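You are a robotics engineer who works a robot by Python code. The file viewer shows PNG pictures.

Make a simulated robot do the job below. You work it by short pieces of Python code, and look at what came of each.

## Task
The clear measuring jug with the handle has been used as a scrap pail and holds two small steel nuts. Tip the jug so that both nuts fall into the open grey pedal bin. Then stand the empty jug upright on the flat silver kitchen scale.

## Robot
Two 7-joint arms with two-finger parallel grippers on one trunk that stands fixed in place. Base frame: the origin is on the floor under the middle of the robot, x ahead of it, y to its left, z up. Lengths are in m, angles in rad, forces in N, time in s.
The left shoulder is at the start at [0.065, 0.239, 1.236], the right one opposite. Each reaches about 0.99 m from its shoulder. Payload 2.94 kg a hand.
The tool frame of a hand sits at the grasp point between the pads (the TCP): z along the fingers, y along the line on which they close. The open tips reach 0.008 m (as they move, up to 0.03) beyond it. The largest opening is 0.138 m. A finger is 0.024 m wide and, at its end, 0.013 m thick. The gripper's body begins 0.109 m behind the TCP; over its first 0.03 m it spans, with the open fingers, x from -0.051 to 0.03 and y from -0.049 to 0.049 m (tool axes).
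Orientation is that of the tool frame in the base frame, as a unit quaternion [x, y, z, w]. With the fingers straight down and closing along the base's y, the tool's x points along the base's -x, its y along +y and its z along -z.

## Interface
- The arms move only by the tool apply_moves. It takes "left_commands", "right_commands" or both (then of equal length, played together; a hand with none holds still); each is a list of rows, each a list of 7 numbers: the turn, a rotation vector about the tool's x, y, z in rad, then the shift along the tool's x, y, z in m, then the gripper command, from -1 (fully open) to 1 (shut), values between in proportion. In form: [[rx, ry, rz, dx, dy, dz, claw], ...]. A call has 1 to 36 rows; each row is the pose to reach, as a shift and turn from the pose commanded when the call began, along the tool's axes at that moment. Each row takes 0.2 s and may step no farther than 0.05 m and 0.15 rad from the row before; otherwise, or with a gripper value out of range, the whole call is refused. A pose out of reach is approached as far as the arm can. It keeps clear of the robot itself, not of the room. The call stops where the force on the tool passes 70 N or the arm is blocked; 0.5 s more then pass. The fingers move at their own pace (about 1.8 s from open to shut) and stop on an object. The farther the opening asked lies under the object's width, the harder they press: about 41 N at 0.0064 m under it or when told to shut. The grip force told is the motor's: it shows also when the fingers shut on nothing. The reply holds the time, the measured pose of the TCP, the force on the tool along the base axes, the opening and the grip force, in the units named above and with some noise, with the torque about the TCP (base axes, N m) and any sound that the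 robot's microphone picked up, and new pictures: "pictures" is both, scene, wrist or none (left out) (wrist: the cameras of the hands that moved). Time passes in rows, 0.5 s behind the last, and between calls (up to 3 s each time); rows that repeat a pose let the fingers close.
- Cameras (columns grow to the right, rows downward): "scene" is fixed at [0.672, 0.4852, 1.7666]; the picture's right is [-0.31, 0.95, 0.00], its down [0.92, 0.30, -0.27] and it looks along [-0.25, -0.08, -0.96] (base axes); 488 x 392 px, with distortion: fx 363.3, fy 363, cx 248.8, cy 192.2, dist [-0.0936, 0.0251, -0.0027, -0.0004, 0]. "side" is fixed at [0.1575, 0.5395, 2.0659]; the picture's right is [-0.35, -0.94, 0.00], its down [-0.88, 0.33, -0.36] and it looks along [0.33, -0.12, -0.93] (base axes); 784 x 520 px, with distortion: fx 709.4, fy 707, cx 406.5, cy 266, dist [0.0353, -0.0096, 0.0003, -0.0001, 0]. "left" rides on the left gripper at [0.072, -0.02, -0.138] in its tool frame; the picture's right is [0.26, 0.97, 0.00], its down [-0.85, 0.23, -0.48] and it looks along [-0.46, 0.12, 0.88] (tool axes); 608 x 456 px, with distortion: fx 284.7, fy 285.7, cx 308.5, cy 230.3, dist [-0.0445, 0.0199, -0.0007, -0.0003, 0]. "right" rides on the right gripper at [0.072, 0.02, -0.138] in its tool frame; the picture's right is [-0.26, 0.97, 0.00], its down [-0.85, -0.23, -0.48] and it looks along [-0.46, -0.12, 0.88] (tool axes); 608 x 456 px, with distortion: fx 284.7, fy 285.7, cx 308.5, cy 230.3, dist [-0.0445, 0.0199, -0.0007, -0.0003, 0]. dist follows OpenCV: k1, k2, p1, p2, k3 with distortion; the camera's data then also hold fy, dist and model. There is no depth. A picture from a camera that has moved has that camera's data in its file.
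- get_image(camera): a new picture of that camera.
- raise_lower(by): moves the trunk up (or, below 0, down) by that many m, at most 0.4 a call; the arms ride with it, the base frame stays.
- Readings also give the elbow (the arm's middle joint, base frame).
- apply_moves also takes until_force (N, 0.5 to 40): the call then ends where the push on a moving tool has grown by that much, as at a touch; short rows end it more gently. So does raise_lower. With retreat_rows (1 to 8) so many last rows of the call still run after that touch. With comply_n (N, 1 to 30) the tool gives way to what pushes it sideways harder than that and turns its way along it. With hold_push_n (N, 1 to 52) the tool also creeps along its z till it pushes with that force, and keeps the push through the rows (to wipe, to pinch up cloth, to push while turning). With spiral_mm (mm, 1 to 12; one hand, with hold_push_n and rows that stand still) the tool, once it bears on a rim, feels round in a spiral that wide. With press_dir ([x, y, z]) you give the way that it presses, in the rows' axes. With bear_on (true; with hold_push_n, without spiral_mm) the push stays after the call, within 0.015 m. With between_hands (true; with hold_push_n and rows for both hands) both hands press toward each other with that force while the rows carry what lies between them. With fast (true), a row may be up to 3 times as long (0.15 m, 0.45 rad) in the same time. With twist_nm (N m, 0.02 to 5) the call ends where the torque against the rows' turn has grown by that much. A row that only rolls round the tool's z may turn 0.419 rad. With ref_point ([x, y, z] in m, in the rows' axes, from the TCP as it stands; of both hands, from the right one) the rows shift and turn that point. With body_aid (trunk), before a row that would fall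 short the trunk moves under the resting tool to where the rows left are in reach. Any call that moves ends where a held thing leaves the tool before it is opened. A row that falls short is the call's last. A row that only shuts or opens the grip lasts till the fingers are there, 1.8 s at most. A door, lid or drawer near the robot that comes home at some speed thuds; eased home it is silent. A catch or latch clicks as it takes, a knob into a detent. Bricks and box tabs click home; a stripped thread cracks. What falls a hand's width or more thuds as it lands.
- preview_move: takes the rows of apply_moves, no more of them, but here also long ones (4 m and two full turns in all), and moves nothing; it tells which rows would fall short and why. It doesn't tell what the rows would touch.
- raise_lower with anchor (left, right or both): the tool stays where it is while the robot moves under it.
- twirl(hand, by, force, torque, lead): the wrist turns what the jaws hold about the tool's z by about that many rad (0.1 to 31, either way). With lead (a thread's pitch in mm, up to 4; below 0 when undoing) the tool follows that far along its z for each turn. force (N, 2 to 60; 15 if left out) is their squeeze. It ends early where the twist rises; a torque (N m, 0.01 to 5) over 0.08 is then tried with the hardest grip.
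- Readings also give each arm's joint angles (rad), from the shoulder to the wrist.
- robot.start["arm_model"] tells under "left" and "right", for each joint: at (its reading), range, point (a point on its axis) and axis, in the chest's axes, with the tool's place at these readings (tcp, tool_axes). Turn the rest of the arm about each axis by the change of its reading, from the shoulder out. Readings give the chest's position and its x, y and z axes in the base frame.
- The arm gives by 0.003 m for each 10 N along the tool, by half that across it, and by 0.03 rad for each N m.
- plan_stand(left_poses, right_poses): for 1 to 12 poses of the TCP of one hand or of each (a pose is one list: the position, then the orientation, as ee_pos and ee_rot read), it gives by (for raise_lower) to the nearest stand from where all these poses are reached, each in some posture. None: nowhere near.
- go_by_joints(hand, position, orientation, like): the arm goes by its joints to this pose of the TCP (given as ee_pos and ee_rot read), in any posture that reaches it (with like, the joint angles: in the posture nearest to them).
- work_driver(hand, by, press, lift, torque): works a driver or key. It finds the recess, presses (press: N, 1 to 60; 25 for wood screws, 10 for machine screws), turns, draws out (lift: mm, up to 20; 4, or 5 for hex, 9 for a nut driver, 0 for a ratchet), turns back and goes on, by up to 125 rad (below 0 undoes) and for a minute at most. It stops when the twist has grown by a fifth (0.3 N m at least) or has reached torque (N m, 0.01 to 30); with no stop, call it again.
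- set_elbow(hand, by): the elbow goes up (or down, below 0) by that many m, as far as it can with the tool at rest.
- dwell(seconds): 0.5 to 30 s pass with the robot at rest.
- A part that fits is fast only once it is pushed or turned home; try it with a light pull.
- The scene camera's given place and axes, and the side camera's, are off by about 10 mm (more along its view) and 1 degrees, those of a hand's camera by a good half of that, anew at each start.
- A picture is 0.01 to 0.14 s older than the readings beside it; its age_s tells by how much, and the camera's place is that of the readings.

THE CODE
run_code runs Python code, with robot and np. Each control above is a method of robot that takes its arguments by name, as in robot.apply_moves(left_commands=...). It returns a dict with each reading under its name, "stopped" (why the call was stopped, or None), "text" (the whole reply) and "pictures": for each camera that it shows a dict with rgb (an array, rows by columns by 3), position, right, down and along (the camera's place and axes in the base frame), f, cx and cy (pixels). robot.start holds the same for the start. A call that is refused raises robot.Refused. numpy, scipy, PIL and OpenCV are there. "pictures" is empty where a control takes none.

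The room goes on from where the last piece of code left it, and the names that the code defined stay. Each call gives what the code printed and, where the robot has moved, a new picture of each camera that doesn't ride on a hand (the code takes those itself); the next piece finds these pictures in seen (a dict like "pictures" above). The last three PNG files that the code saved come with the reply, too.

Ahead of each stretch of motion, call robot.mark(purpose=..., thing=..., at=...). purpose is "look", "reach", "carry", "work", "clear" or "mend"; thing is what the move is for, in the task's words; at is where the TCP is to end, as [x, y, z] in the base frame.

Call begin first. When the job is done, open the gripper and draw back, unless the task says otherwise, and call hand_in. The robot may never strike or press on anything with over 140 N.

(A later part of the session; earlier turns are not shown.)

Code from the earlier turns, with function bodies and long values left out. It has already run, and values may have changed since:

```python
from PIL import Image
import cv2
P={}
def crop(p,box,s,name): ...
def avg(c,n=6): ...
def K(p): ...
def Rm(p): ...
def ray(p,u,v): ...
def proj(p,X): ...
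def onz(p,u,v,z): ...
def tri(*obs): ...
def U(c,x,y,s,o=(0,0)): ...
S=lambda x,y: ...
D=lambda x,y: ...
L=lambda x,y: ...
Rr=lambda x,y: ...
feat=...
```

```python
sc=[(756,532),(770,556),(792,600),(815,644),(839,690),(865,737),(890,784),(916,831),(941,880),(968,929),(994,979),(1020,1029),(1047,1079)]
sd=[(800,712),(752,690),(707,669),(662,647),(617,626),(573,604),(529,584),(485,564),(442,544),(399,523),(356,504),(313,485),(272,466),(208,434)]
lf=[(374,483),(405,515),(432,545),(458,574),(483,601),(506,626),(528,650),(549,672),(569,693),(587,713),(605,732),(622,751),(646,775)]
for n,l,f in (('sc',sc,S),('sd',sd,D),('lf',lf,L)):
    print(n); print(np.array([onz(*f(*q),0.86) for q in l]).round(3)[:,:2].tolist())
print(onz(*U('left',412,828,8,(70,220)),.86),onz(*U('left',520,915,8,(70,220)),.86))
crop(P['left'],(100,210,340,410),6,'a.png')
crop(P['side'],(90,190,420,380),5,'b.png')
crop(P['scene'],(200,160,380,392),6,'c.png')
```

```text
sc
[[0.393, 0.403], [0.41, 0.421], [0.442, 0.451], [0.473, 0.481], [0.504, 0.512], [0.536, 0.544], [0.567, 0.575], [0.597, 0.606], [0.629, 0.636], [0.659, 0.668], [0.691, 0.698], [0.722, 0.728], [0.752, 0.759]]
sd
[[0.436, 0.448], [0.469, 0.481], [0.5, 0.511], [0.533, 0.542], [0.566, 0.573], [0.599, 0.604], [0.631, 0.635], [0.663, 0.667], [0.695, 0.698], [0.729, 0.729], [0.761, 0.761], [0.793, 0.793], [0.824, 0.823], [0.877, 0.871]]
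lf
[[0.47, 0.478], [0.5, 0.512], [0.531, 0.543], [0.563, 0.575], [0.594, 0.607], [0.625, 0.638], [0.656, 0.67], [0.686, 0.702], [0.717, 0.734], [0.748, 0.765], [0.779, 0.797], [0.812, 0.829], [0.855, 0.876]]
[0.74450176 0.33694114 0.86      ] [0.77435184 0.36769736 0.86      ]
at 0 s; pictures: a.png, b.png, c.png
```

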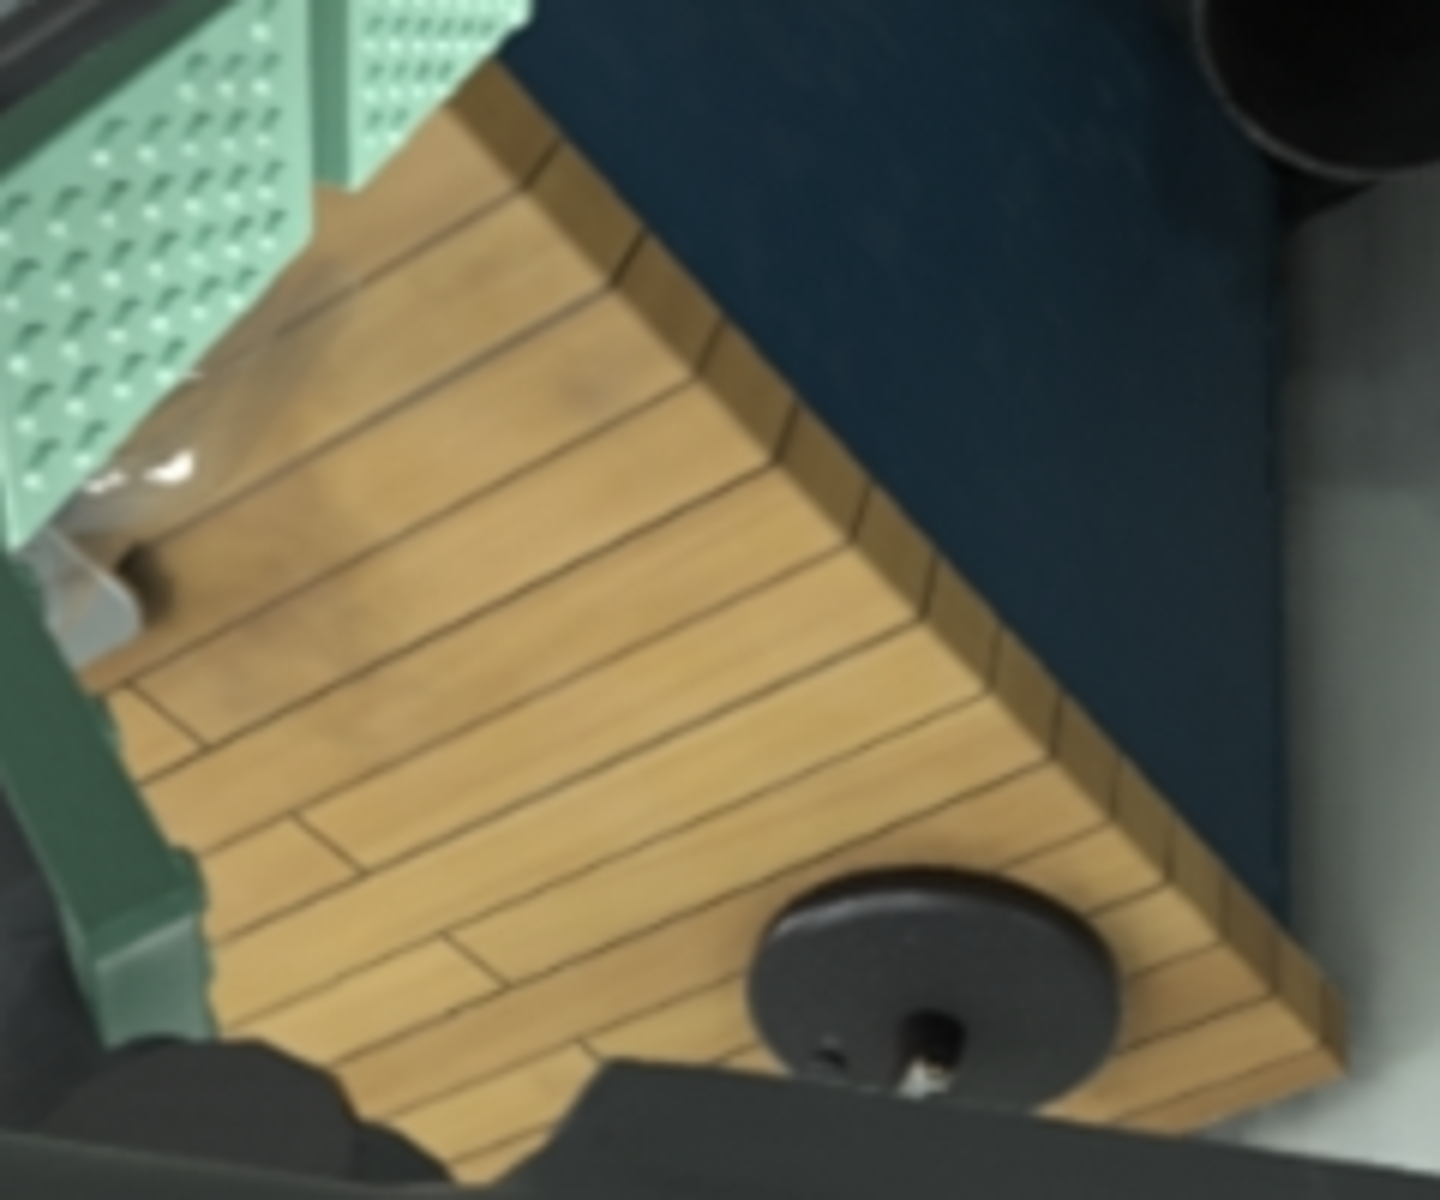

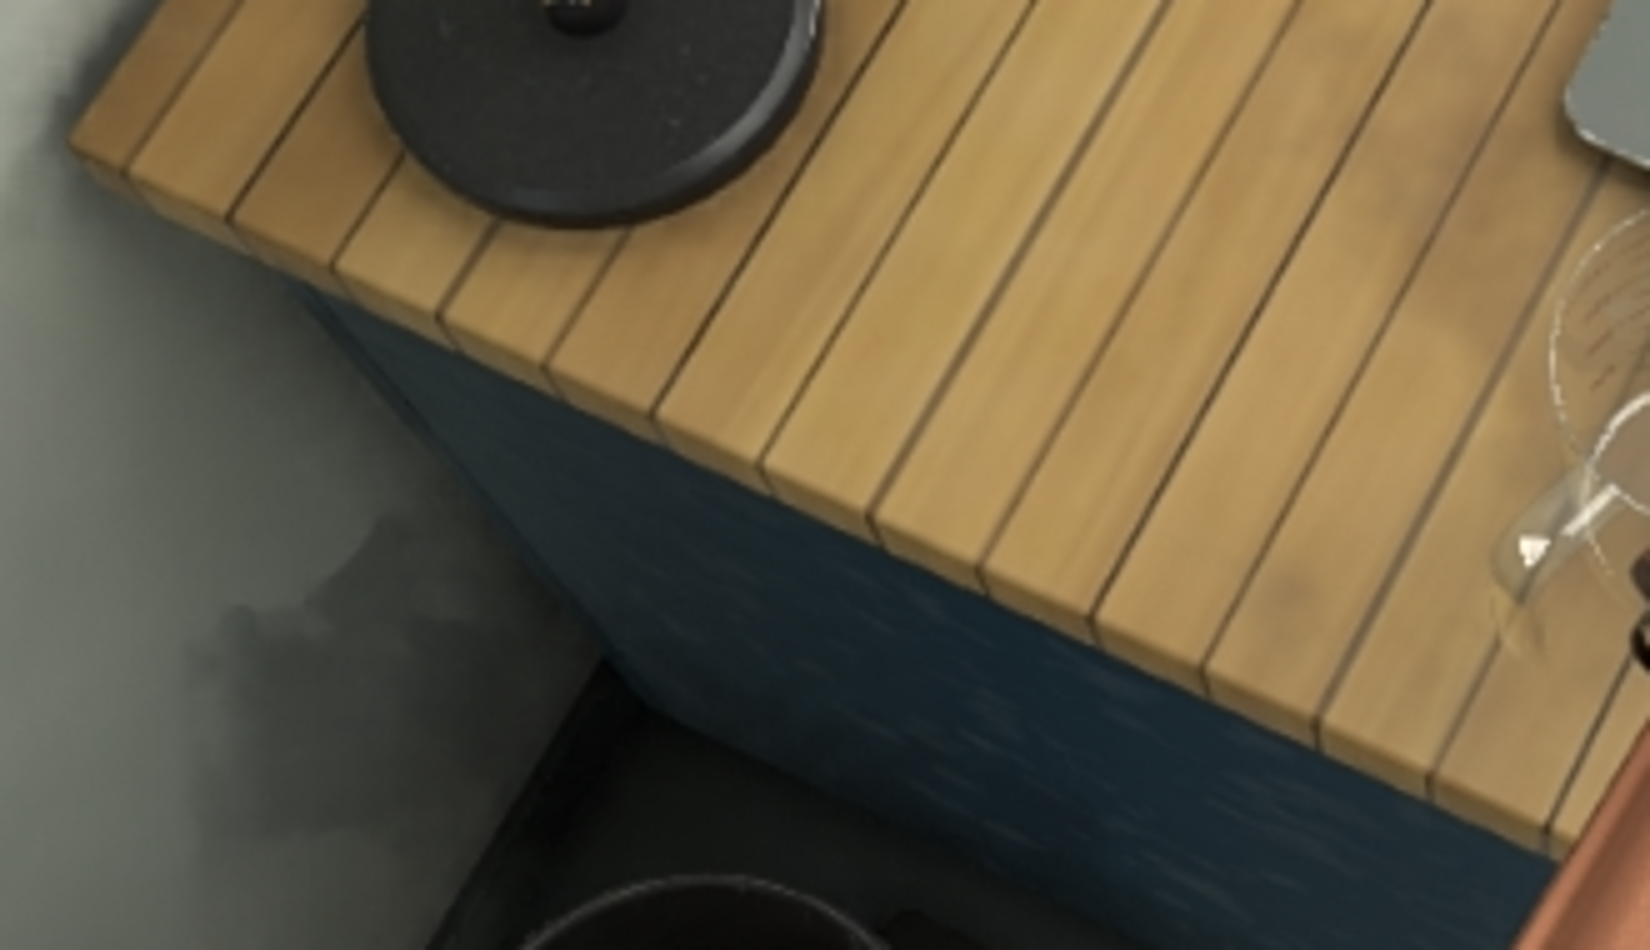

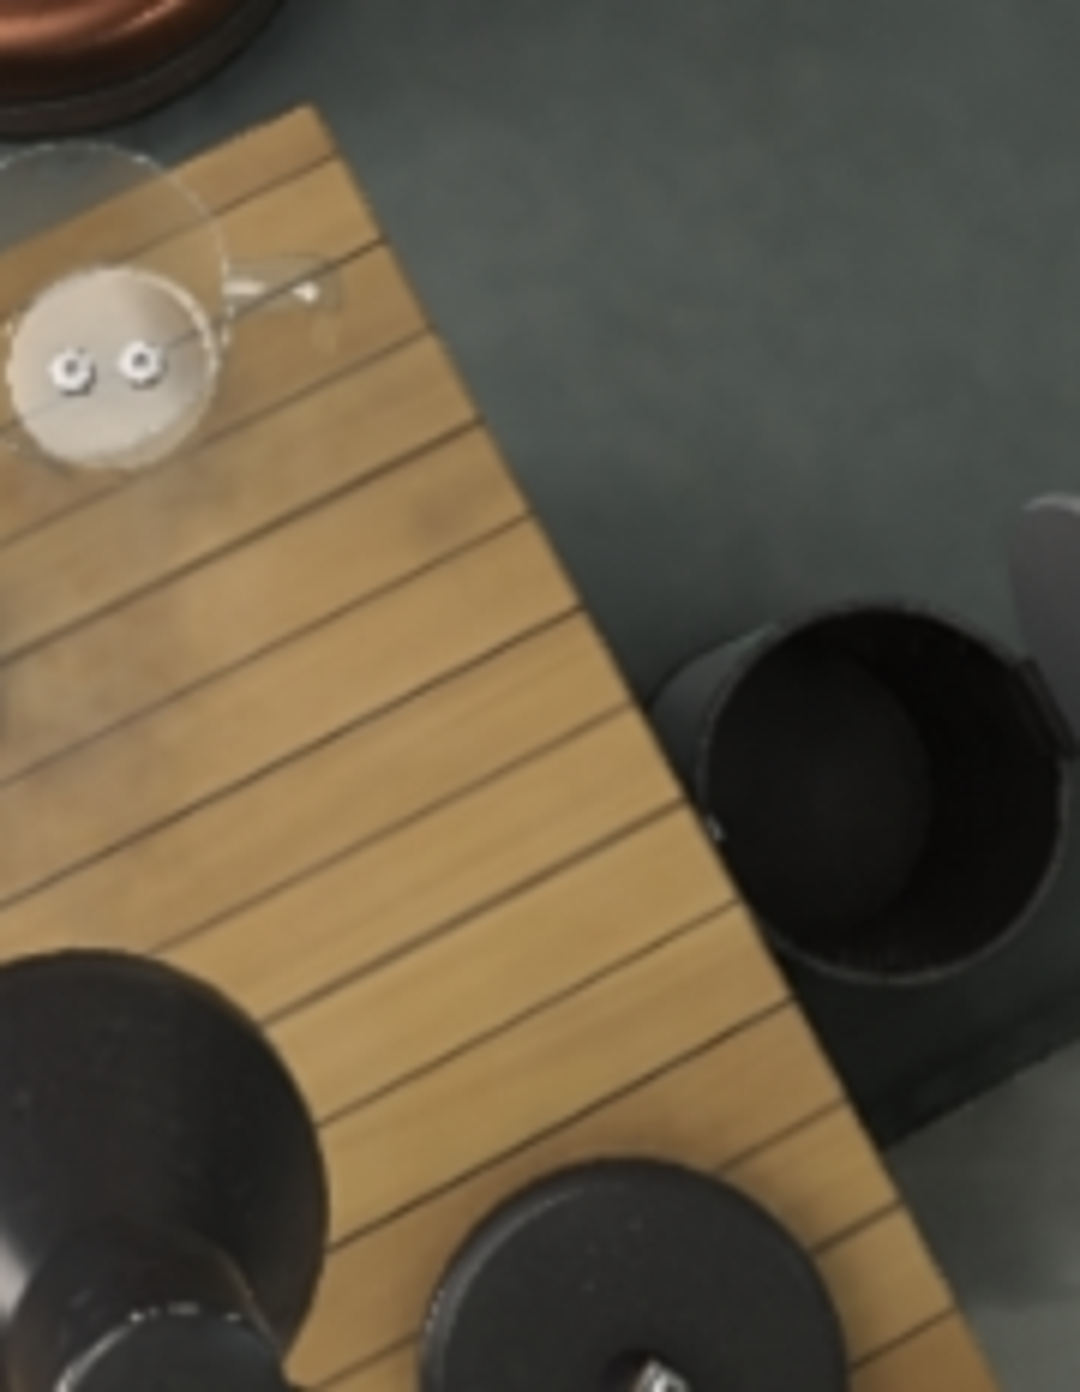

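```python
from scipy.optimize import least_squares
from scipy.spatial.transform import Rotation as Rot
def px(c,x,y,s,o=(0,0)): return (c,o[0]+(x+.5)/s-.5,o[1]+(y+.5)/s-.5)
s6=lambda x,y:px('scene',x,y,6,(200,160)); d5=lambda x,y:px('side',x,y,5,(90,190)); l6=lambda x,y:px('left',x,y,6,(100,210))
s3=lambda x,y:px('scene',x,y,3); d2=lambda x,y:px('side',x,y,2); r2=lambda x,y:px('right',x,y,2); l2=lambda x,y:px('left',x,y,2)
s8=lambda x,y:px('scene',x,y,8,(160,160)); r7=lambda x,y:px('right',x,y,7,(440,20)); d8=lambda x,y:px('side',x,y,8,(370,200)); l8=lambda x,y:px('left',x,y,8,(280,140))
T={}
for k,q in enumerate([(338,152),(384,238),(432,326),(480,418),(531,511),(582,605),(634,701),(686,797),(740,897),(793,997),(847,1099),(901,1203),(955,1308)],1): T.setdefault(k,[]).append(s6(*q))
for k,q in enumerate([(1548,828),(1432,773),(1319,719),(1205,666),(1092,614),(980,564),(870,513),(761,462),(653,413),(545,365),(438,315),(332,267),(229,219),(124,172)],2): T.setdefault(k,[]).append(d5(*q))
for k,q in enumerate([(523,188),(611,286),(694,378),(773,464),(849,545),(920,620),(988,692),(1050,760),(1110,825),(1167,885),(1222,943),(1273,997),(1322,1048)],3): T.setdefault(k,[]).append(l6(*q))
T={k:v for k,v in T.items() if len(v)>1}
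T.update({'j1':[s3(221,794),d2(1091,275),r2(631,560)],'j1b':[s3(228,819),d2(1068,266),r2(654,570)],'j2':[s3(250,870),d2(1026,249),r2(697,590)],'j2b':[s3(267,917),d2(985,232),r2(732,606)],
'j3':[s3(287,969),d2(942,216),r2(773,624)],'j3b':[s3(305,1018),d2(902,199),r2(805,639)],'j4':[s3(328,1071),d2(859,182),r2(841,654)],'j4b':[s3(347,1121),d2(820,167),r2(869,668)],
'j5':[s3(550,899),d2(805,375),l6(130,681)],'j5b':[s3(570,946),d2(765,358),l6(208,748)],'j6':[l6(298,815),d2(722,340)],'j6b':[l6(366,874),d2(681,324)],'j7':[l6(446,932),d2(639,305)],'j7b':[l6(510,987),d2(599,289)]})
F={'tare':[s3(368,914),d2(913,275),r2(826,574)],'nut1':[s8(415,490),r7(381,634)],'nut2':[s8(508,481),r7(533,528)]}
cams=['scene','side','left','right']
def adj(p,v):
    q=dict(p);R=Rot.from_rotvec(v[:3]).as_matrix()
    for k in('right','down','along'):q[k]=R@p[k]
    q['position']=p['position']+v[3:];return q
Tk=list(T);Fk=list(F)
x0=[0]*24+[.86]
for k in Tk:x0+=list(onz(P[T[k][0][0]],*T[k][0][1:],.86)[:2])
for k in Fk:x0+=list(tri(*[(P[o[0]],o[1],o[2]) for o in F[k]])[0])
def res(x):
    Q={c:adj(P[c],x[6*i:6*i+6]) for i,c in enumerate(cams)};r=[]
    for i,c in enumerate(cams):
        s=1 if i<2 else .55
        r+=list(x[6*i:6*i+3]/(.011*s))+list(x[6*i+3:6*i+6]/(.007*s))
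    j=25
    for k in Tk:
        X=[x[j],x[j+1],x[24]];j+=2
        for o in T[k]: r+=list((proj(Q[o[0]],X)[0]-o[1:])/.5)
    for k in Fk:
        X=x[j:j+3];j+=3
        for o in F[k]: r+=list((proj(Q[o[0]],X)[0]-o[1:])/.4)
    return np.array(r)
sol=least_squares(res,np.array(x0,float));x=sol.x
print(x[:24].reshape(4,6).round(4),x[24],np.sqrt(np.mean(sol.fun[24:]**2)),x[-9:].reshape(3,3))
print(np.sqrt(np.diag(np.linalg.inv(sol.jac.T@sol.jac)))[[24,-3,-2,-1]])
Q={c:adj(P[c],x[6*i:6*i+6]) for i,c in enumerate(cams)}; ZT=x[24]; camadj=x[:24].reshape(4,6)
def qz(o,z): return onz(Q[o[0]],o[1],o[2],z)
def qt(*os): return tri(*[(Q[o[0]],o[1],o[2]) for o in os])
def circ(obs,x0,zfix=None):
    def f(v):
        z=v[3] if zfix is None else zfix
        return [np.linalg.norm(qz(o,z)[:2]-v[:2])-v[2] for o in obs]
    s=least_squares(f,x0);return s.x.round(4),np.abs(s.fun).max().round(4)
binr=[l8(400,337),l8(158,560),l8(655,560),l8(400,797),l8(230,400),l8(230,738),l8(570,735),l8(540,372),d2(462,731),d2(353,832),d2(556,830),d2(450,936),d2(385,762),d2(527,759),d2(524,904),s6(880,602),s6(1064,800),s6(890,978),s6(700,770),s6(1010,928),s6(755,650)]
print('bin',circ(binr,[.5,.8,.1,.3]))
rim=[s8(420,190),s8(510,211),s8(330,214),s8(590,285),s8(622,360),s8(620,455),s8(340,597),d8(243,480),d8(258,590),d8(316,315),d8(400,255),d8(262,400),d8(370,728),r7(1100,178),r7(1000,233),r7(835,365),r7(900,1102),r7(1050,1076),r7(1140,1035)]
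print('rim',circ(rim,[.53,.36,.06,1.]))
bot=[s8(330,490),s8(465,355),s8(610,490),s8(470,628),s8(370,395),s8(570,395),d8(500,528),d8(380,568),d8(300,680),d8(600,550),r7(350,830),r7(210,750),r7(520,772),r7(690,510),r7(180,630)]
print('bottom',circ(bot,[.53,.36,.045,.86]))
print('spout',qt(s8(163,420),r7(545,1000)))
print('handle top out',qt(s8(775,385),d8(160,860)))
print('handle glint',qt(s8(733,388),d8(210,797),px('left',475,543,8,(70,220))))
print('handle low',qt(s8(752,470),d8(215,975),px('left',700,275,8,(70,220))))
print('lid top',qt(s3(1222,812),d2(316,920),l8(805,695)))
for q in [(285,775),(515,662),(597,842),(362,958)]: print('scale',qz(s3(*q),x[-7]))
print('corner',qz(s6(313,102),ZT),qz(d5(68,145),ZT))
```

```text
[[-0.01    0.001   0.0044 -0.0042  0.0021  0.0163]
 [-0.0069 -0.0016  0.0179 -0.0038 -0.0041 -0.0061]
 [-0.0019  0.0004 -0.0113  0.0007 -0.0015  0.003 ]
 [ 0.0029  0.0008  0.0007  0.0017  0.0021 -0.0061]] 0.8673159900165464 0.4781190890602337 [[0.79580886 0.19954819 0.88528229]
 [0.53112448 0.33425928 0.87900729]
 [0.51927702 0.36131993 0.87925541]]
[0.00503283 0.00336963 0.00318905 0.0051653 ]
bin (array([0.551 , 0.8314, 0.1194, 0.3564]), np.float64(0.0061))
rim (array([0.5264, 0.3477, 0.0578, 1.0099]), np.float64(0.0021))
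bottom (array([0.5258, 0.3483, 0.0459, 0.8704]), np.float64(0.0022))
spout (array([0.55436816, 0.28392904, 1.00931136]), [0.0002, 0.0002])
handle top out (array([0.48657376, 0.43897174, 0.98038068]), [0.0009, 0.0009])
handle glint (array([0.49286101, 0.42715188, 0.99038665]), [0.0007, 0.0002, 0.0006])
handle low (array([0.49070165, 0.43005665, 0.89017806]), [0.0054, 0.0046, 0.0038])
lid top (array([0.45203535, 0.93849201, 0.61023445]), [0.0023, 0.0016, 0.0027])
scale [0.71451558 0.08849309 0.88528229]
scale [0.56332858 0.23801208 0.88528229]
scale [0.68106825 0.3549773  0.88528229]
scale [0.82839999 0.20722987 0.88528229]
corner [0.3843027  0.39337754 0.86731599] [0.8569496  0.86924653 0.86731599]
at 0 s; pictures: none, as the robot has not moved
```

```python
AM=robot.start['arm_model']['left']
q0=np.array(robot.start['left_joint angles']);lim=np.array(AM['range'])
CP=np.array(robot.start['chest position']);CA=np.array(robot.start['chest axes']).T
def fk(q,cp=CP,ca=CA):
    R=np.eye(3);t=np.zeros(3);pts=[]
    for i in range(7):
        p=np.array(AM['point'][i]);a=np.array(AM['axis'][i]);a=a/np.linalg.norm(a)
        pts.append(R@p+t)
        Ri=Rot.from_rotvec(a*(q[i]-AM['at'][i])).as_matrix()
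        t=t+R@(p-Ri@p);R=R@Ri
    return cp+ca@(R@np.array(AM['tcp'])+t),ca@R@np.array(AM['tool_axes']).T,cp+np.array(pts)@ca.T
print(fk(q0))
def ik(p,R,qi,cp=CP,ca=CA,w=.01):
    def f(q):
        a,b,_=fk(q,cp,ca);return np.r_[a-p,.3*Rot.from_matrix(b@R.T).as_rotvec(),w*(q-qi)]
    s=least_squares(f,np.clip(qi,lim[:,0]+.031,lim[:,1]-.031),bounds=(lim[:,0]+.03,lim[:,1]-.03));return s.x,np.linalg.norm(s.fun[:6])
def ori(yaw,pit,up):
    y,p=np.radians([yaw,pit]);z=np.array([np.cos(y)*np.cos(p),np.sin(y)*np.cos(p),-np.sin(p)])
    x=np.array([np.cos(y)*np.sin(p),np.sin(y)*np.sin(p),np.cos(p)])*up
    return np.c_[x,np.cross(z,x),z]
p0=np.array(robot.start['left_ee_pos']);R0=Rot.from_quat(robot.start['left_ee_rot']).as_matrix()
def rows_of(poses,pc,Rc):
    return [list(map(float,np.r_[Rot.from_matrix(Rc.T@R).as_rotvec(),Rc.T@(p-pc),g])) for p,R,g in poses]
JC=np.array([.526,.348]);hd=np.array([np.cos(np.radians(113.6)),np.sin(np.radians(113.6))])
for name,yaw,pit,pt in [('handle',-66.4,10,np.r_[JC+.09*hd,.95]),('handle',-66.4,30,np.r_[JC+.09*hd,.95]),('body',23.6,10,np.r_[JC,.95]),('body',50,15,np.r_[JC,.95])]:
  for up in(1,-1):
    R=ori(yaw,pit,up);pre=pt-.08*R[:,2];q=q0.copy();rv=Rot.from_matrix(R@R0.T).as_rotvec()
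    for s in np.linspace(0,1,12): q,e=ik(p0+(pre-p0)*s,Rot.from_rotvec(rv*s).as_matrix()@R0,q)
    q,e=ik(pt,R,q)
    print(name,yaw,pit,up,'turn',np.linalg.norm(rv).round(2),q.round(2),round(e,4),fk(q)[2][3].round(2))
    print('   ',robot.preview_move(left_commands=rows_of([(pre,R,-1),(pt,R,-1)],p0,R0))['text'])
```

```text
(array([0.19966709, 0.65650758, 1.20915019]), array([[-9.99959319e-01, -3.62970330e-04, -1.06073692e-03],
       [-3.33416676e-04,  9.99999230e-01,  1.44785593e-03],
       [ 1.06013162e-03,  1.44589404e-03, -9.99958525e-01]]), array([[0.04370166, 0.17449614, 1.20539477],
       [0.06375625, 0.23830595, 1.23705645],
       [0.15382875, 0.25797381, 1.30123769],
       [0.35293273, 0.33281835, 1.45755685],
       [0.3007464 , 0.43407552, 1.47339988],
       [0.19994817, 0.65611538, 1.46615577],
       [0.19979827, 0.65625647, 1.41113243]]))
handle -66.4 10 1 turn 2.28 [1.83 0.74 2.54 1.92 1.38 1.98 2.97] 0.0706 [0.4  0.39 1.32]
    left hand would fall short: row 1, 2 (row 1: joint 3, 6 at its end (1 is at the shoulder); short by 0.065 m and 0.384 rad; another posture of the arm reaches the last pose; with body_aid the robot looks for a place from which the rows are in reach)
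handle -66.4 10 -1 turn 1.75 [ 1.83  0.74  2.54  1.87  1.4   1.98 -0.05] 0.0652 [0.4  0.39 1.32]
    left hand would fall short: row 1, 2 (row 1: joint 3, 6 at its end (1 is at the shoulder); short by 0.037 m and 0.157 rad; another posture of the arm reaches the last pose; with body_aid the robot looks for a place from which the rows are in reach)
handle -66.4 30 1 turn 2.15 [1.77 0.58 2.45 1.94 1.52 1.98 2.97] 0.0354 [0.42 0.34 1.29]
    left hand would fall short: row 1, 2 (row 1: joint 6, 7 at its end (1 is at the shoulder); short by 0.025 m and 0.14 rad; another posture of the arm reaches the last pose; with body_aid the robot looks for a place from which the rows are in reach)
handle -66.4 30 -1 turn 1.52 [1.85 0.69 2.54 1.85 1.43 1.83 0.01] 0.0003 [0.41 0.37 1.32]
    every row is in reach
body 23.6 10 1 turn 2.83 [ 1.85 -0.37  2.54  2.48  0.32 -1.48  1.27] 0.0488 [0.36 0.01 1.2 ]
    left hand would fall short: row 1, 2 (row 1: joint 1, 4 at its end (1 is at the shoulder); short by 0.357 m and 2.059 rad; another posture of the arm reaches the last pose; with body_aid the robot looks for a place from which the rows are in reach)
body 23.6 10 -1 turn 1.44 [ 2.94  2.54  2.54  2.48  2.24  1.26 -1.38] 0.1004 [0.02 0.58 1.1 ]
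    left hand would fall short: row 1, 2 (row 1: joint 4 at its end (1 is at the shoulder); short by 0.35 m and 1.03 rad; another posture of the arm reaches the last pose; with body_aid the robot looks for a place from which the rows are in reach)
body 50 15 1 turn 2.46 [ 2.1  -0.37  2.54  2.35  0.05 -0.77  1.43] 0.1087 [ 0.34 -0.01  1.28]
    left hand would fall short: row 1, 2 (row 1: joint 3, 4 at its end (1 is at the shoulder); short by 0.252 m and 1.187 rad; another posture of the arm reaches the last pose; with body_aid the robot looks for a place from which the rows are in reach)
body 50 15 -1 turn 1.54 [ 2.94  2.54  2.52  2.41 -0.63 -1.43  1.89] 0.1555 [0.02 0.58 1.1 ]
    left hand would fall short: row 1, 2 (row 1: joint 4 at its end (1 is at the shoulder); short by 0.385 m and 1.152 rad; another posture of the arm reaches the last pose; with body_aid the robot looks for a place from which the rows are in reach)
at 0 s; pictures: scene, side
```

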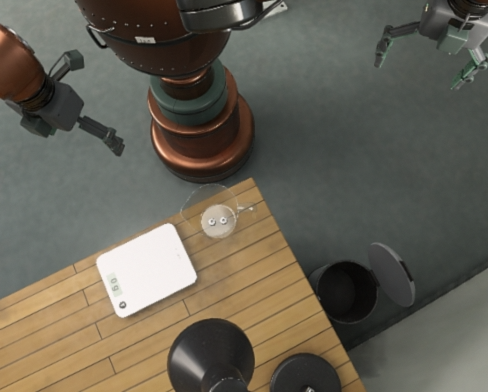

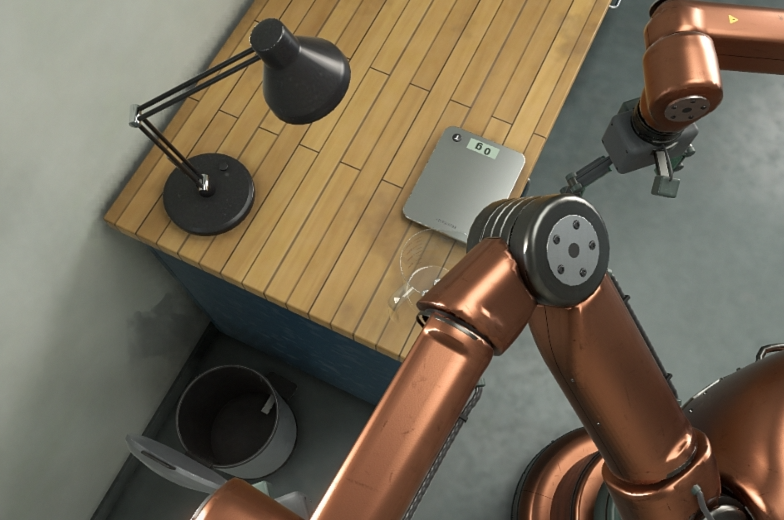

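```python
BIN=np.array([.551,.831]);av=np.array([1,1,0])/2**.5;bv=np.array([-1,1,0])/2**.5
def jugR(chi,th): return Rot.from_euler('ZY',[chi,th],degrees=True).as_matrix()
PHI=30
def RJT(phi): return ori(0,phi,-1)
tJ=np.array([-.09,0,.085]);LIP=np.array([.07,0,.142])
def pour_pose(chi,th,lip,phi=None):
    Rj=jugR(chi,th);return np.array(lip)+Rj@(tJ-LIP),Rj@RJT(phi or PHI)
def base_pose(chi,base,th=0,phi=None):
    Rj=jugR(chi,th);return np.array(base)+Rj@tJ,Rj@RJT(phi or PHI)
def pl(p,R): return list(map(float,np.r_[p,Rot.from_matrix(R).as_quat()]))
for z in(.42,.48,.55):
  for da in (0,.03):
    out=[]
    for th in(80,95,110,125,135):
        p,R=pour_pose(-135,th,np.r_[BIN,z]+da*av)
        r=robot.plan_stand(left_poses=[pl(p,R)]);out.append(r.get('by'))
    print(z,da,out)
print(r)
rng=np.random.default_rng(0)
for dz in(0,-.12,-.22):
  cp=CP+[0,0,dz]
  for phi in(30,40):
    print('dz',dz,'phi',phi)
    g=base_pose(-66.4,np.r_[JC,ZT],phi=phi)
    keys=[(p0+[0,0,dz],R0),(g[0]-.08*g[1][:,2],g[1]),g,base_pose(-66.4,np.r_[JC,ZT+.05],phi=phi),pour_pose(-100,40,[.47,.62,.9],phi),pour_pose(-135,80,np.r_[BIN,.52]-.03*av,phi),pour_pose(-135,100,np.r_[BIN,.45]+.01*av,phi),pour_pose(-135,130,np.r_[BIN,.44]+.03*av,phi),pour_pose(-100,40,[.47,.62,.9],phi),base_pose(-40,[.69,.23,.89],phi=phi)]
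    q=q0.copy()
    for (pa,Ra),(pb,Rb) in zip(keys,keys[1:]):
        rv=Rot.from_matrix(Rb@Ra.T).as_rotvec()
        for s in np.linspace(0,1,5)[1:]: q,e=ik(pa+(pb-pa)*s,Rot.from_rotvec(rv*s).as_matrix()@Ra,q,cp)
        pts=fk(q,cp)[2];print('  ',q.round(2),round(e,4),pts[3].round(2),pts[5].round(2))
```

```text
0.42 0 [None, -0.3, -0.3, -0.2, -0.2]
0.42 0.03 [None, -0.3, -0.3, -0.2, -0.2]
0.48 0 [-0.3, -0.3, -0.2, -0.2, -0.2]
0.48 0.03 [None, -0.3, -0.3, -0.2, -0.2]
0.55 0 [-0.3, -0.3, -0.2, -0.1, -0.1]
0.55 0.03 [None, -0.3, -0.2, -0.1, -0.1]
{'stopped': None, 'text': 'by: -0.1', 'by': -0.1, 'pictures': {}}
dz 0 phi 30
   [2.   0.98 2.54 1.74 1.16 1.7  0.1 ] 0.0004 [0.34 0.45 1.38] [0.37 0.7  1.12]
   [1.86 0.69 2.54 1.85 1.43 1.82 0.01] 0.0001 [0.41 0.37 1.32] [0.4  0.63 1.08]
   [1.96 0.68 2.45 1.89 1.38 1.86 0.05] 0.0 [0.4  0.36 1.36] [0.4  0.63 1.13]
   [1.31 1.13 2.2  0.37 1.47 1.81 0.18] 0.0229 [0.29 0.55 1.22] [0.5  0.84 1.2 ]
   [ 0.91  0.85  2.54  0.35  1.68  0.71 -0.52] 0.047 [0.28 0.51 1.06] [0.49 0.76 0.92]
   [ 0.73  0.72  2.54  0.27  2.27  0.34 -0.94] 0.018 [0.25 0.49 0.99] [0.45 0.73 0.82]
   [ 0.62  0.67  2.54  0.06  2.83  0.05 -1.41] 0.1244 [0.22 0.48 0.96] [0.44 0.69 0.78]
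   [1.15 1.11 1.65 0.32 2.15 1.91 0.24] 0.0242 [0.28 0.55 1.19] [0.49 0.84 1.2 ]
   [1.15 0.68 1.89 0.06 2.83 1.64 1.44] 0.2174 [0.36 0.45 1.1 ] [0.68 0.58 1.05]
dz 0 phi 40
   [2.12 0.87 2.44 1.83 1.17 1.58 0.13] 0.0002 [0.35 0.41 1.41] [0.39 0.67 1.17]
   [2.   0.7  2.54 1.92 1.37 1.58 0.06] 0.0001 [0.39 0.36 1.37] [0.41 0.61 1.12]
   [2.1  0.68 2.45 1.95 1.31 1.62 0.11] 0.0 [0.38 0.34 1.41] [0.41 0.61 1.17]
   [1.52 1.03 2.27 0.67 1.2  1.59 0.06] 0.0012 [0.33 0.51 1.25] [0.5  0.82 1.21]
   [ 0.87  0.82  2.54  0.34  1.85  0.57 -0.63] 0.0233 [0.27 0.5  1.04] [0.48 0.76 0.9 ]
   [ 0.65  0.68  2.54  0.12  2.83  0.15 -1.43] 0.0174 [0.23 0.48 0.97] [0.44 0.71 0.8 ]
   [ 0.46  0.55  1.68  0.22  1.97 -0.6   0.43] 0.0101 [0.19 0.46 0.93] [0.35 0.63 0.65]
   [1.14 1.23 0.98 0.06 2.8  1.75 0.38] 0.0002 [0.26 0.57 1.23] [0.51 0.82 1.21]
   [1.26 0.68 1.6  0.06 2.83 1.64 1.64] 0.215 [0.38 0.44 1.15] [0.72 0.55 1.11]
dz -0.12 phi 30
   [2.29 0.95 2.33 1.76 1.06 1.78 0.25] 0.0002 [0.31 0.42 1.34] [0.37 0.7  1.12]
   [2.27 0.86 2.46 1.9  1.16 1.65 0.21] 0.0 [0.33 0.39 1.33] [0.4  0.63 1.08]
   [2.37 0.83 2.38 1.9  1.13 1.71 0.28] 0.0 [0.31 0.38 1.36] [0.4  0.63 1.13]
   [1.54 1.2  2.08 0.36 1.36 1.93 0.2 ] 0.0286 [0.28 0.54 1.16] [0.49 0.83 1.2 ]
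   [ 1.05  0.95  2.34  0.35  1.68  0.94 -0.44] 0.0139 [0.29 0.53 1.  ] [0.52 0.79 0.91]
   [ 0.76  0.94  2.26  0.06  2.05  0.53 -0.45] 0.0296 [0.23 0.54 0.94] [0.48 0.77 0.81]
   [ 0.68  0.76  2.54  0.06  2.83  0.12 -1.44] 0.1339 [0.23 0.5  0.87] [0.45 0.73 0.72]
   [1.47 1.19 1.87 0.33 1.64 1.98 0.21] 0.0285 [0.28 0.55 1.15] [0.49 0.83 1.2 ]
   [1.41 0.77 1.68 0.06 2.83 1.76 1.69] 0.2275 [0.38 0.45 1.08] [0.71 0.58 1.11]
dz -0.12 phi 40
   [2.33 0.8  2.23 1.82 1.07 1.73 0.26] 0.0001 [0.32 0.37 1.36] [0.39 0.67 1.17]
   [2.29 0.71 2.37 1.95 1.19 1.61 0.22] 0.0 [0.35 0.34 1.34] [0.41 0.61 1.12]
   [2.37 0.69 2.3  1.93 1.14 1.67 0.29] 0.0 [0.33 0.33 1.37] [0.41 0.61 1.17]
   [1.7  1.14 2.19 0.51 1.08 1.75 0.16] 0.0027 [0.3  0.52 1.19] [0.5  0.82 1.21]
   [ 1.23  0.83  2.54  0.77  1.78  0.7  -0.87] 0.0007 [0.35 0.48 1.02] [0.5  0.78 0.89]
   [ 1.12  0.57  2.54  0.95  2.83  0.56 -1.65] 0.0034 [0.36 0.41 0.94] [0.44 0.72 0.79]
   [ 1.17  0.58  2.54  1.12  2.83  0.78 -1.73] 0.1726 [0.37 0.41 0.96] [0.4  0.73 0.8 ]
   [1.63 1.06 1.94 0.6  1.37 1.82 0.08] 0.0038 [0.32 0.51 1.17] [0.5  0.82 1.21]
   [2.25 0.02 2.42 2.18 2.01 1.65 0.76] 0.0004 [0.37 0.1  1.27] [0.47 0.41 1.14]
dz -0.22 phi 30
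   [2.44 0.88 2.17 1.71 1.03 1.92 0.38] 0.0002 [0.29 0.39 1.28] [0.37 0.7  1.12]
   [2.42 0.77 2.29 1.88 1.12 1.8  0.34] 0.0 [0.31 0.35 1.28] [0.4  0.63 1.08]
   [2.5  0.74 2.23 1.85 1.1  1.86 0.42] 0.0 [0.29 0.34 1.3 ] [0.4  0.63 1.13]
   [1.81 1.24 2.12 0.35 1.1  1.98 0.23] 0.0451 [0.27 0.54 1.12] [0.48 0.82 1.2 ]
   [ 1.15  1.05  2.16  0.26  1.69  1.11 -0.36] 0.0005 [0.29 0.54 0.95] [0.53 0.81 0.91]
   [ 0.88  1.05  1.49  0.06  2.65  0.75 -0.34] 0.0572 [0.25 0.56 0.91] [0.5  0.8  0.82]
   [ 0.72  0.85  2.54  0.06  2.83  0.24 -1.46] 0.1606 [0.23 0.52 0.8 ] [0.45 0.78 0.69]
   [1.8  1.22 2.03 0.39 1.19 1.98 0.2 ] 0.0453 [0.28 0.53 1.12] [0.48 0.82 1.2 ]
   [2.54 0.27 2.54 2.19 1.86 1.5  0.72] 0.0004 [0.31 0.16 1.29] [0.45 0.43 1.1 ]
dz -0.22 phi 40
   [2.45 0.74 2.09 1.74 1.03 1.89 0.4 ] 0.0001 [0.3  0.34 1.29] [0.39 0.67 1.17]
   [2.42 0.64 2.21 1.9  1.13 1.77 0.35] 0.0 [0.32 0.31 1.28] [0.41 0.61 1.12]
   [2.48 0.62 2.15 1.85 1.09 1.83 0.43] 0.0 [0.31 0.3  1.3 ] [0.41 0.61 1.17]
   [1.8  1.19 1.9  0.37 1.26 1.92 0.21] 0.0165 [0.28 0.53 1.12] [0.49 0.8  1.21]
   [ 1.43  0.79  2.32  0.99  1.82  0.86 -0.92] 0.0005 [0.38 0.45 0.98] [0.5  0.78 0.89]
   [ 1.29  0.53  2.37  1.24  2.73  0.74 -1.52] 0.0003 [0.4  0.38 0.89] [0.44 0.72 0.78]
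   [ 1.4   0.63  2.54  1.45  2.83  1.01 -1.91] 0.1445 [0.4  0.4  0.94] [0.36 0.72 0.79]
   [1.74 1.16 1.72 0.42 1.47 1.97 0.17] 0.0163 [0.29 0.52 1.12] [0.49 0.8  1.21]
   [ 2.31 -0.02  2.2   2.13  1.89  1.79  0.94] 0.0004 [0.36 0.08 1.19] [0.47 0.41 1.14]
at 0 s; pictures: scene, side
```

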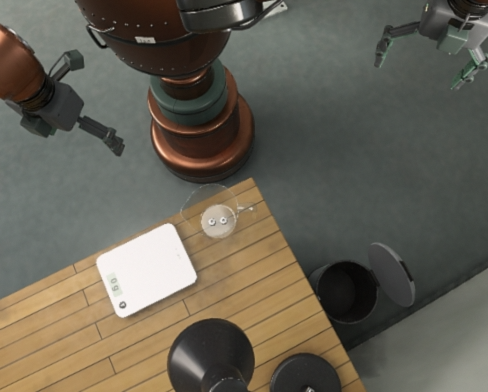

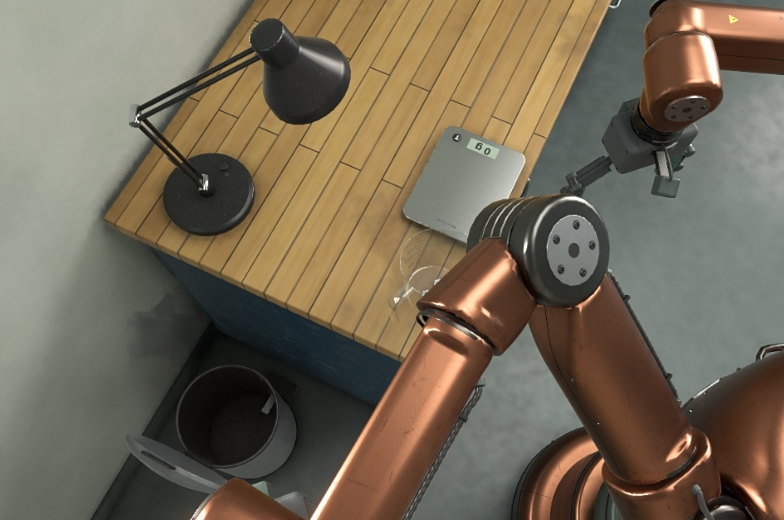

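```python
PT=np.array(AM['point']);AX=np.array(AM['axis']);AX/=np.linalg.norm(AX,axis=1)[:,None];AT=np.array(AM['at']);TCP=np.array(AM['tcp']);TA=Rot.from_matrix(np.array(AM['tool_axes']).T).as_matrix()
KK=[np.array([[0,-a[2],a[1]],[a[2],0,-a[0]],[-a[1],a[0],0]]) for a in AX];K2=[k@k for k in KK]
def fkj(q,cp=CP,ca=CA):
    R=ca.copy();t=cp.copy();pts=[];ax=[]
    for i in range(7):
        pts.append(R@PT[i]+t);ax.append(R@AX[i]);d=q[i]-AT[i]
        Ri=np.eye(3)+np.sin(d)*KK[i]+(1-np.cos(d))*K2[i]
        t=t+R@(PT[i]-Ri@PT[i]);R=R@Ri
    p=R@TCP+t;pts=np.array(pts);ax=np.array(ax)
    return p,R@TA,pts,np.r_[np.cross(ax,p-pts).T,.3*ax.T]
def ik(p,R,q,cp=CP,ca=CA,n=60):
    q=q.copy()
    for i in range(n):
        a,b,_,J=fkj(q,cp,ca);e=np.r_[p-a,.3*Rot.from_matrix(R@b.T).as_rotvec()]
        if np.linalg.norm(e)<1e-4:break
        dq=J.T@np.linalg.solve(J@J.T+4e-4*np.eye(6),e)
        bad=((q>=lim[:,1]-.021)&(dq>0))|((q<=lim[:,0]+.021)&(dq<0))
        if bad.any(): J[:,bad]=0;dq=J.T@np.linalg.solve(J@J.T+4e-4*np.eye(6),e)
        q=np.clip(q+dq*min(1,.3/np.abs(dq).max()),lim[:,0]+.02,lim[:,1]-.02)
    return q,np.linalg.norm(e)
def ab(p): return np.array([p@av,p@bv,p[2]])
def enum(p,R,cp=CP,n=80):
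    out=[]
    for i in range(n):
        q,e=ik(p,R,rng.uniform(lim[:,0],lim[:,1]),cp)
        if e<1e-3 and all(np.abs(q-o).max()>.35 for o in out):out.append(q)
    for q in sorted(out,key=lambda q:(q[5]>0,q[2])):print('  ',q.round(2),'elbow',fkj(q,cp)[2][3].round(2))
for up in(1,-1):
    print('pregrasp',up);R=ori(-66.4,25,up);enum(np.r_[JC+.09*hd,.955]-.1*R[:,2],R)
print('pour');enum(*pour_pose(-125,115,np.r_[BIN,.46]+.02*av,25),CP+[0,0,-.25])
print(robot.preview_move(left_commands=[[0,0,0,0,0,.05,-1]]))
```

```text
pregrasp 1
   [-0.27  1.46  0.32  1.55  2.6  -1.31  1.68] elbow [0.03 0.62 1.17]
   [-1.09  2.13  0.38  1.31 -2.76 -1.32  1.  ] elbow [0.14 0.58 1.34]
   [ 0.11  0.83  0.76  1.66  1.93 -1.88  2.14] elbow [0.09 0.54 0.97]
   [ 1.8   0.92  2.55  1.27 -1.71 -1.99  0.45] elbow [0.37 0.45 1.32]
   [ 1.69  1.85 -2.54  1.52  0.23  1.24 -2.37] elbow [0.1  0.61 1.31]
   [ 1.23  1.87 -2.05  1.53  0.21  1.24 -2.33] elbow [0.09 0.61 1.31]
   [ 0.64  1.87 -1.43  1.53  0.2   1.23 -2.3 ] elbow [0.09 0.61 1.3 ]
   [-0.26  1.51 -0.07  1.38 -0.34  1.3  -1.88] elbow [0.03 0.62 1.18]
   [-1.13  2.06  0.19  1.47  0.43  1.28 -2.44] elbow [0.11 0.59 1.32]
   [-0.14  1.23  0.2   1.31 -0.74  1.48 -1.62] elbow [0.03 0.6  1.09]
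   [ 0.2   0.78  0.74  1.27 -1.44  1.99 -1.38] elbow [0.12 0.52 0.96]
pregrasp -1
   [-1.13  2.53 -0.17  1.21 -2.16 -1.62 -2.46] elbow [0.25 0.51 1.36]
   [-0.27  1.47  0.31  1.55  2.61 -1.31 -1.47] elbow [0.03 0.62 1.18]
   [-1.1   2.13  0.4   1.31 -2.77 -1.32 -2.14] elbow [0.14 0.58 1.34]
   [ 0.06  0.89  0.71  1.65  1.99 -1.8  -1.03] elbow [0.07 0.55 0.99]
   [ 1.8   0.92  2.55  1.27 -1.7  -1.99 -2.7 ] elbow [0.37 0.45 1.32]
   [ 1.69  1.85 -2.55  1.52  0.23  1.25  0.77] elbow [0.1  0.61 1.31]
   [ 1.27  1.87 -2.09  1.53  0.21  1.24  0.8 ] elbow [0.09 0.61 1.31]
   [ 0.93  1.88 -1.74  1.53  0.2   1.24  0.82] elbow [0.09 0.61 1.3 ]
   [ 0.18  1.85 -0.93  1.51  0.17  1.23  0.88] elbow [0.08 0.61 1.29]
   [-0.21  1.76 -0.43  1.46  0.04  1.23  0.99] elbow [0.06 0.62 1.26]
   [-1.07  2.52 -0.39  1.57  0.98  1.59  0.32] elbow [0.24 0.51 1.37]
   [-1.01  2.13 -0.    1.5   0.53  1.31  0.63] elbow [0.13 0.58 1.34]
   [ 0.05  0.95  0.52  1.28 -1.17  1.77  1.71] elbow [0.07 0.56 1.  ]
   [1.85 0.93 2.48 1.66 1.25 1.94 0.05] elbow [0.36 0.45 1.33]
pour
   [ 1.55  1.56 -2.53  1.46  0.33 -0.5  -0.71] elbow [0.2  0.59 1.04]
   [ 1.12  1.64 -1.92  1.49  0.43 -0.61 -1.01] elbow [0.17 0.6  1.01]
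   [ 0.21  1.43 -0.56  1.47  0.46 -0.86 -1.57] elbow [0.11 0.61 0.89]
   [ 0.12  1.16 -0.14  1.44  0.36 -1.01 -1.91] elbow [0.1  0.59 0.8 ]
   [ 0.21  0.85  0.21  1.41  0.17 -1.12 -2.28] elbow [0.13 0.53 0.72]
   [ 0.59  0.4   0.86  1.34 -0.26 -1.12 -2.98] elbow [0.26 0.39 0.68]
   [ 1.01  0.29  1.46  1.29 -0.58 -0.94  2.8 ] elbow [0.37 0.33 0.76]
   [ 1.32  0.38  1.9   1.25 -0.77 -0.74  2.44] elbow [0.42 0.33 0.86]
   [ 1.59  0.61  2.34  1.22 -0.92 -0.49  2.01] elbow [0.42 0.37 0.98]
   [ 1.68  1.46 -2.52  1.21 -2.21  0.41  1.85] elbow [0.24 0.56 1.06]
   [ 1.33  1.59 -1.95  1.23 -2.23  0.53  1.59] elbow [0.19 0.59 1.03]
   [ 0.54  1.58 -0.84  1.24 -2.31  0.72  1.3 ] elbow [0.14 0.61 0.96]
   [ 0.31  1.48 -0.44  1.24 -2.38  0.8   1.17] elbow [0.12 0.62 0.92]
   [ 0.15  1.21  0.09  1.26 -2.59  0.97  0.87] elbow [0.1  0.6  0.83]
   [ 0.19  0.92  0.47  1.31 -2.82  1.09  0.54] elbow [0.12 0.55 0.74]
   [ 0.83  0.29  1.54  1.46  2.84  1.04 -0.55] elbow [0.32 0.35 0.71]
   [ 1.19  0.31  2.01  1.49  2.71  0.85 -1.03] elbow [0.4  0.32 0.81]
   [ 1.42  0.42  2.32  1.48  2.7   0.68 -1.4 ] elbow [0.42 0.33 0.89]
{'stopped': None, 'text': 'every row is in reach', 'every row is in reach': '', 'pictures': {}}
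at 0 s; pictures: scene, side
```

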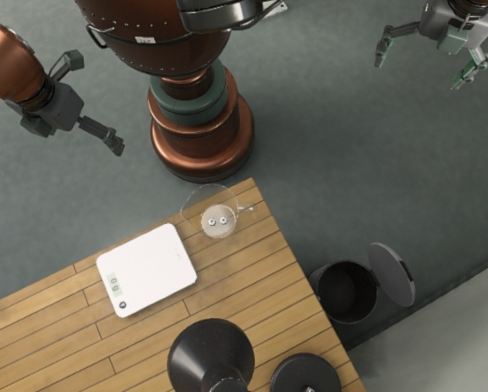

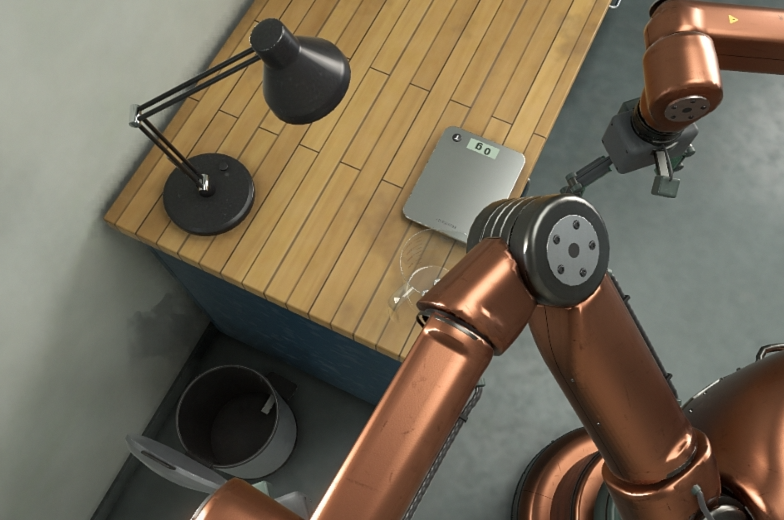

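```python
g=base_pose(-66.4,np.r_[JC,ZT]);pre=g[0]-.09*g[1][:,2]
for dz in(0,.22):
  tgt=pre+[0,0,dz];out=[]
  for i in range(150):
    q,e=ik(tgt,g[1],rng.uniform([-.5,.5,-2.5,1,-1.5,.8,-.5],[2.5,2,2.5,2,1.5,1.8,2]))
    if e<1e-3 and q[5]>0 and all(np.abs(q-o).max()>.25 for o in out):out.append(q)
  print(tgt)
  for q in sorted(out,key=lambda q:q[2]):
    ps=np.array([fkj(q0+(q-q0)*s)[0] for s in np.linspace(0,1,21)]);ln=np.linspace(ps[0],ps[-1],21)
    print(q.round(2),'elbow',fkj(q)[2][3].round(2),'dev',np.linalg.norm(ps-ln,axis=1).max().round(2),'mid',ps[10].round(2))
```

```text
[0.45876447 0.50189605 0.99731599]
[ 1.78  1.89 -2.54  1.56  0.1   1.15  0.89] elbow [0.09 0.61 1.32] dev 0.76 mid [0.04 0.19 1.69]
[ 1.47  1.9  -2.22  1.57  0.09  1.15  0.9 ] elbow [0.09 0.61 1.31] dev 0.73 mid [0.05 0.23 1.68]
[ 1.21  1.9  -1.95  1.58  0.1   1.15  0.91] elbow [0.08 0.61 1.31] dev 0.71 mid [0.06 0.26 1.68]
[ 0.8   1.9  -1.54  1.58  0.1   1.15  0.92] elbow [0.08 0.61 1.31] dev 0.68 mid [0.07 0.32 1.67]
[ 0.53  1.9  -1.26  1.58  0.11  1.15  0.93] elbow [0.08 0.61 1.31] dev 0.65 mid [0.08 0.35 1.66]
[ 0.1   1.88 -0.81  1.56  0.1   1.15  0.95] elbow [0.08 0.61 1.3 ] dev 0.62 mid [0.08 0.41 1.64]
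[-0.14  1.85 -0.53  1.53  0.06  1.15  0.99] elbow [0.07 0.61 1.29] dev 0.6 mid [0.08 0.44 1.63]
[-0.3   1.63 -0.12  1.46 -0.27  1.2   1.24] elbow [0.04 0.62 1.22] dev 0.56 mid [0.08 0.48 1.59]
[-0.2   1.38  0.11  1.39 -0.65  1.35  1.49] elbow [0.03 0.62 1.14] dev 0.52 mid [0.09 0.49 1.55]
[-1.03  1.99  0.22  1.52  0.26  1.16  0.84] elbow [0.09 0.6  1.32] dev 0.59 mid [0.04 0.5  1.61]
[ 0.01  1.04  0.43  1.35 -1.13  1.67  1.73] elbow [0.06 0.58 1.02] dev 0.45 mid [0.11 0.49 1.48]
[ 0.22  0.78  0.73  1.34 -1.5   1.99  1.81] elbow [0.12 0.52 0.96] dev 0.4 mid [0.14 0.48 1.44]
[1.83 0.78 2.37 1.74 1.34 1.99 0.01] elbow [0.39 0.41 1.32] dev 0.04 mid [0.35 0.6  1.07]
[2.03 1.03 2.55 1.71 1.12 1.67 0.13] elbow [0.33 0.46 1.38] dev 0.06 mid [0.32 0.61 1.05]
[0.45876447 0.50189605 1.21731599]
[ 2.31  2.09 -2.33  1.44 -0.36  1.45  1.6 ] elbow [0.04 0.61 1.3 ] dev 0.68 mid [-0.08  0.22  1.62]
[ 2.04  2.07 -2.13  1.47 -0.29  1.43  1.56] elbow [0.03 0.61 1.31] dev 0.66 mid [-0.06  0.24  1.63]
[ 1.66  2.06 -1.82  1.49 -0.2   1.41  1.5 ] elbow [0.03 0.6  1.33] dev 0.64 mid [-0.04  0.28  1.63]
[ 1.35  2.07 -1.56  1.5  -0.13  1.4   1.45] elbow [0.03 0.6  1.34] dev 0.62 mid [-0.03  0.31  1.63]
[ 1.05  2.08 -1.32  1.51 -0.06  1.39  1.41] elbow [0.04 0.59 1.36] dev 0.6 mid [-0.02  0.34  1.63]
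[ 0.78  2.11 -1.12  1.52  0.02  1.39  1.35] elbow [0.04 0.59 1.37] dev 0.58 mid [-0.01  0.36  1.63]
[ 0.24  2.24 -0.81  1.55  0.27  1.41  1.15] elbow [0.06 0.56 1.42] dev 0.56 mid [-0.    0.4   1.63]
[-0.23  2.54 -0.77  1.6   0.67  1.57  0.81] elbow [0.13 0.48 1.49] dev 0.56 mid [0.02 0.41 1.65]
[-0.01  1.49  0.43  1.34 -0.7   1.62  1.92] elbow [0.07 0.62 1.19] dev 0.43 mid [0.02 0.51 1.5 ]
[-0.27  1.63  0.47  1.36 -0.5   1.51  1.78] elbow [0.05 0.62 1.24] dev 0.45 mid [-0.    0.51  1.51]
[ 0.31  1.24  0.55  1.32 -1.05  1.87  2.12] elbow [0.13 0.6  1.11] dev 0.39 mid [0.05 0.5  1.46]
[-0.73  1.75  0.72  1.38 -0.31  1.44  1.63] elbow [0.04 0.61 1.29] dev 0.47 mid [-0.03  0.53  1.52]
[-0.99  1.77  0.91  1.38 -0.25  1.42  1.57] elbow [0.03 0.61 1.31] dev 0.48 mid [-0.04  0.53  1.51]
[2.4  0.86 2.13 1.69 1.06 1.99 0.36] elbow [0.3  0.39 1.49] dev 0.05 mid [0.34 0.6  1.17]
[2.64 1.05 2.27 1.66 0.87 1.73 0.53] elbow [0.22 0.43 1.52] dev 0.07 mid [0.33 0.6  1.15]
at 0 s; pictures: none, as the robot has not moved
```

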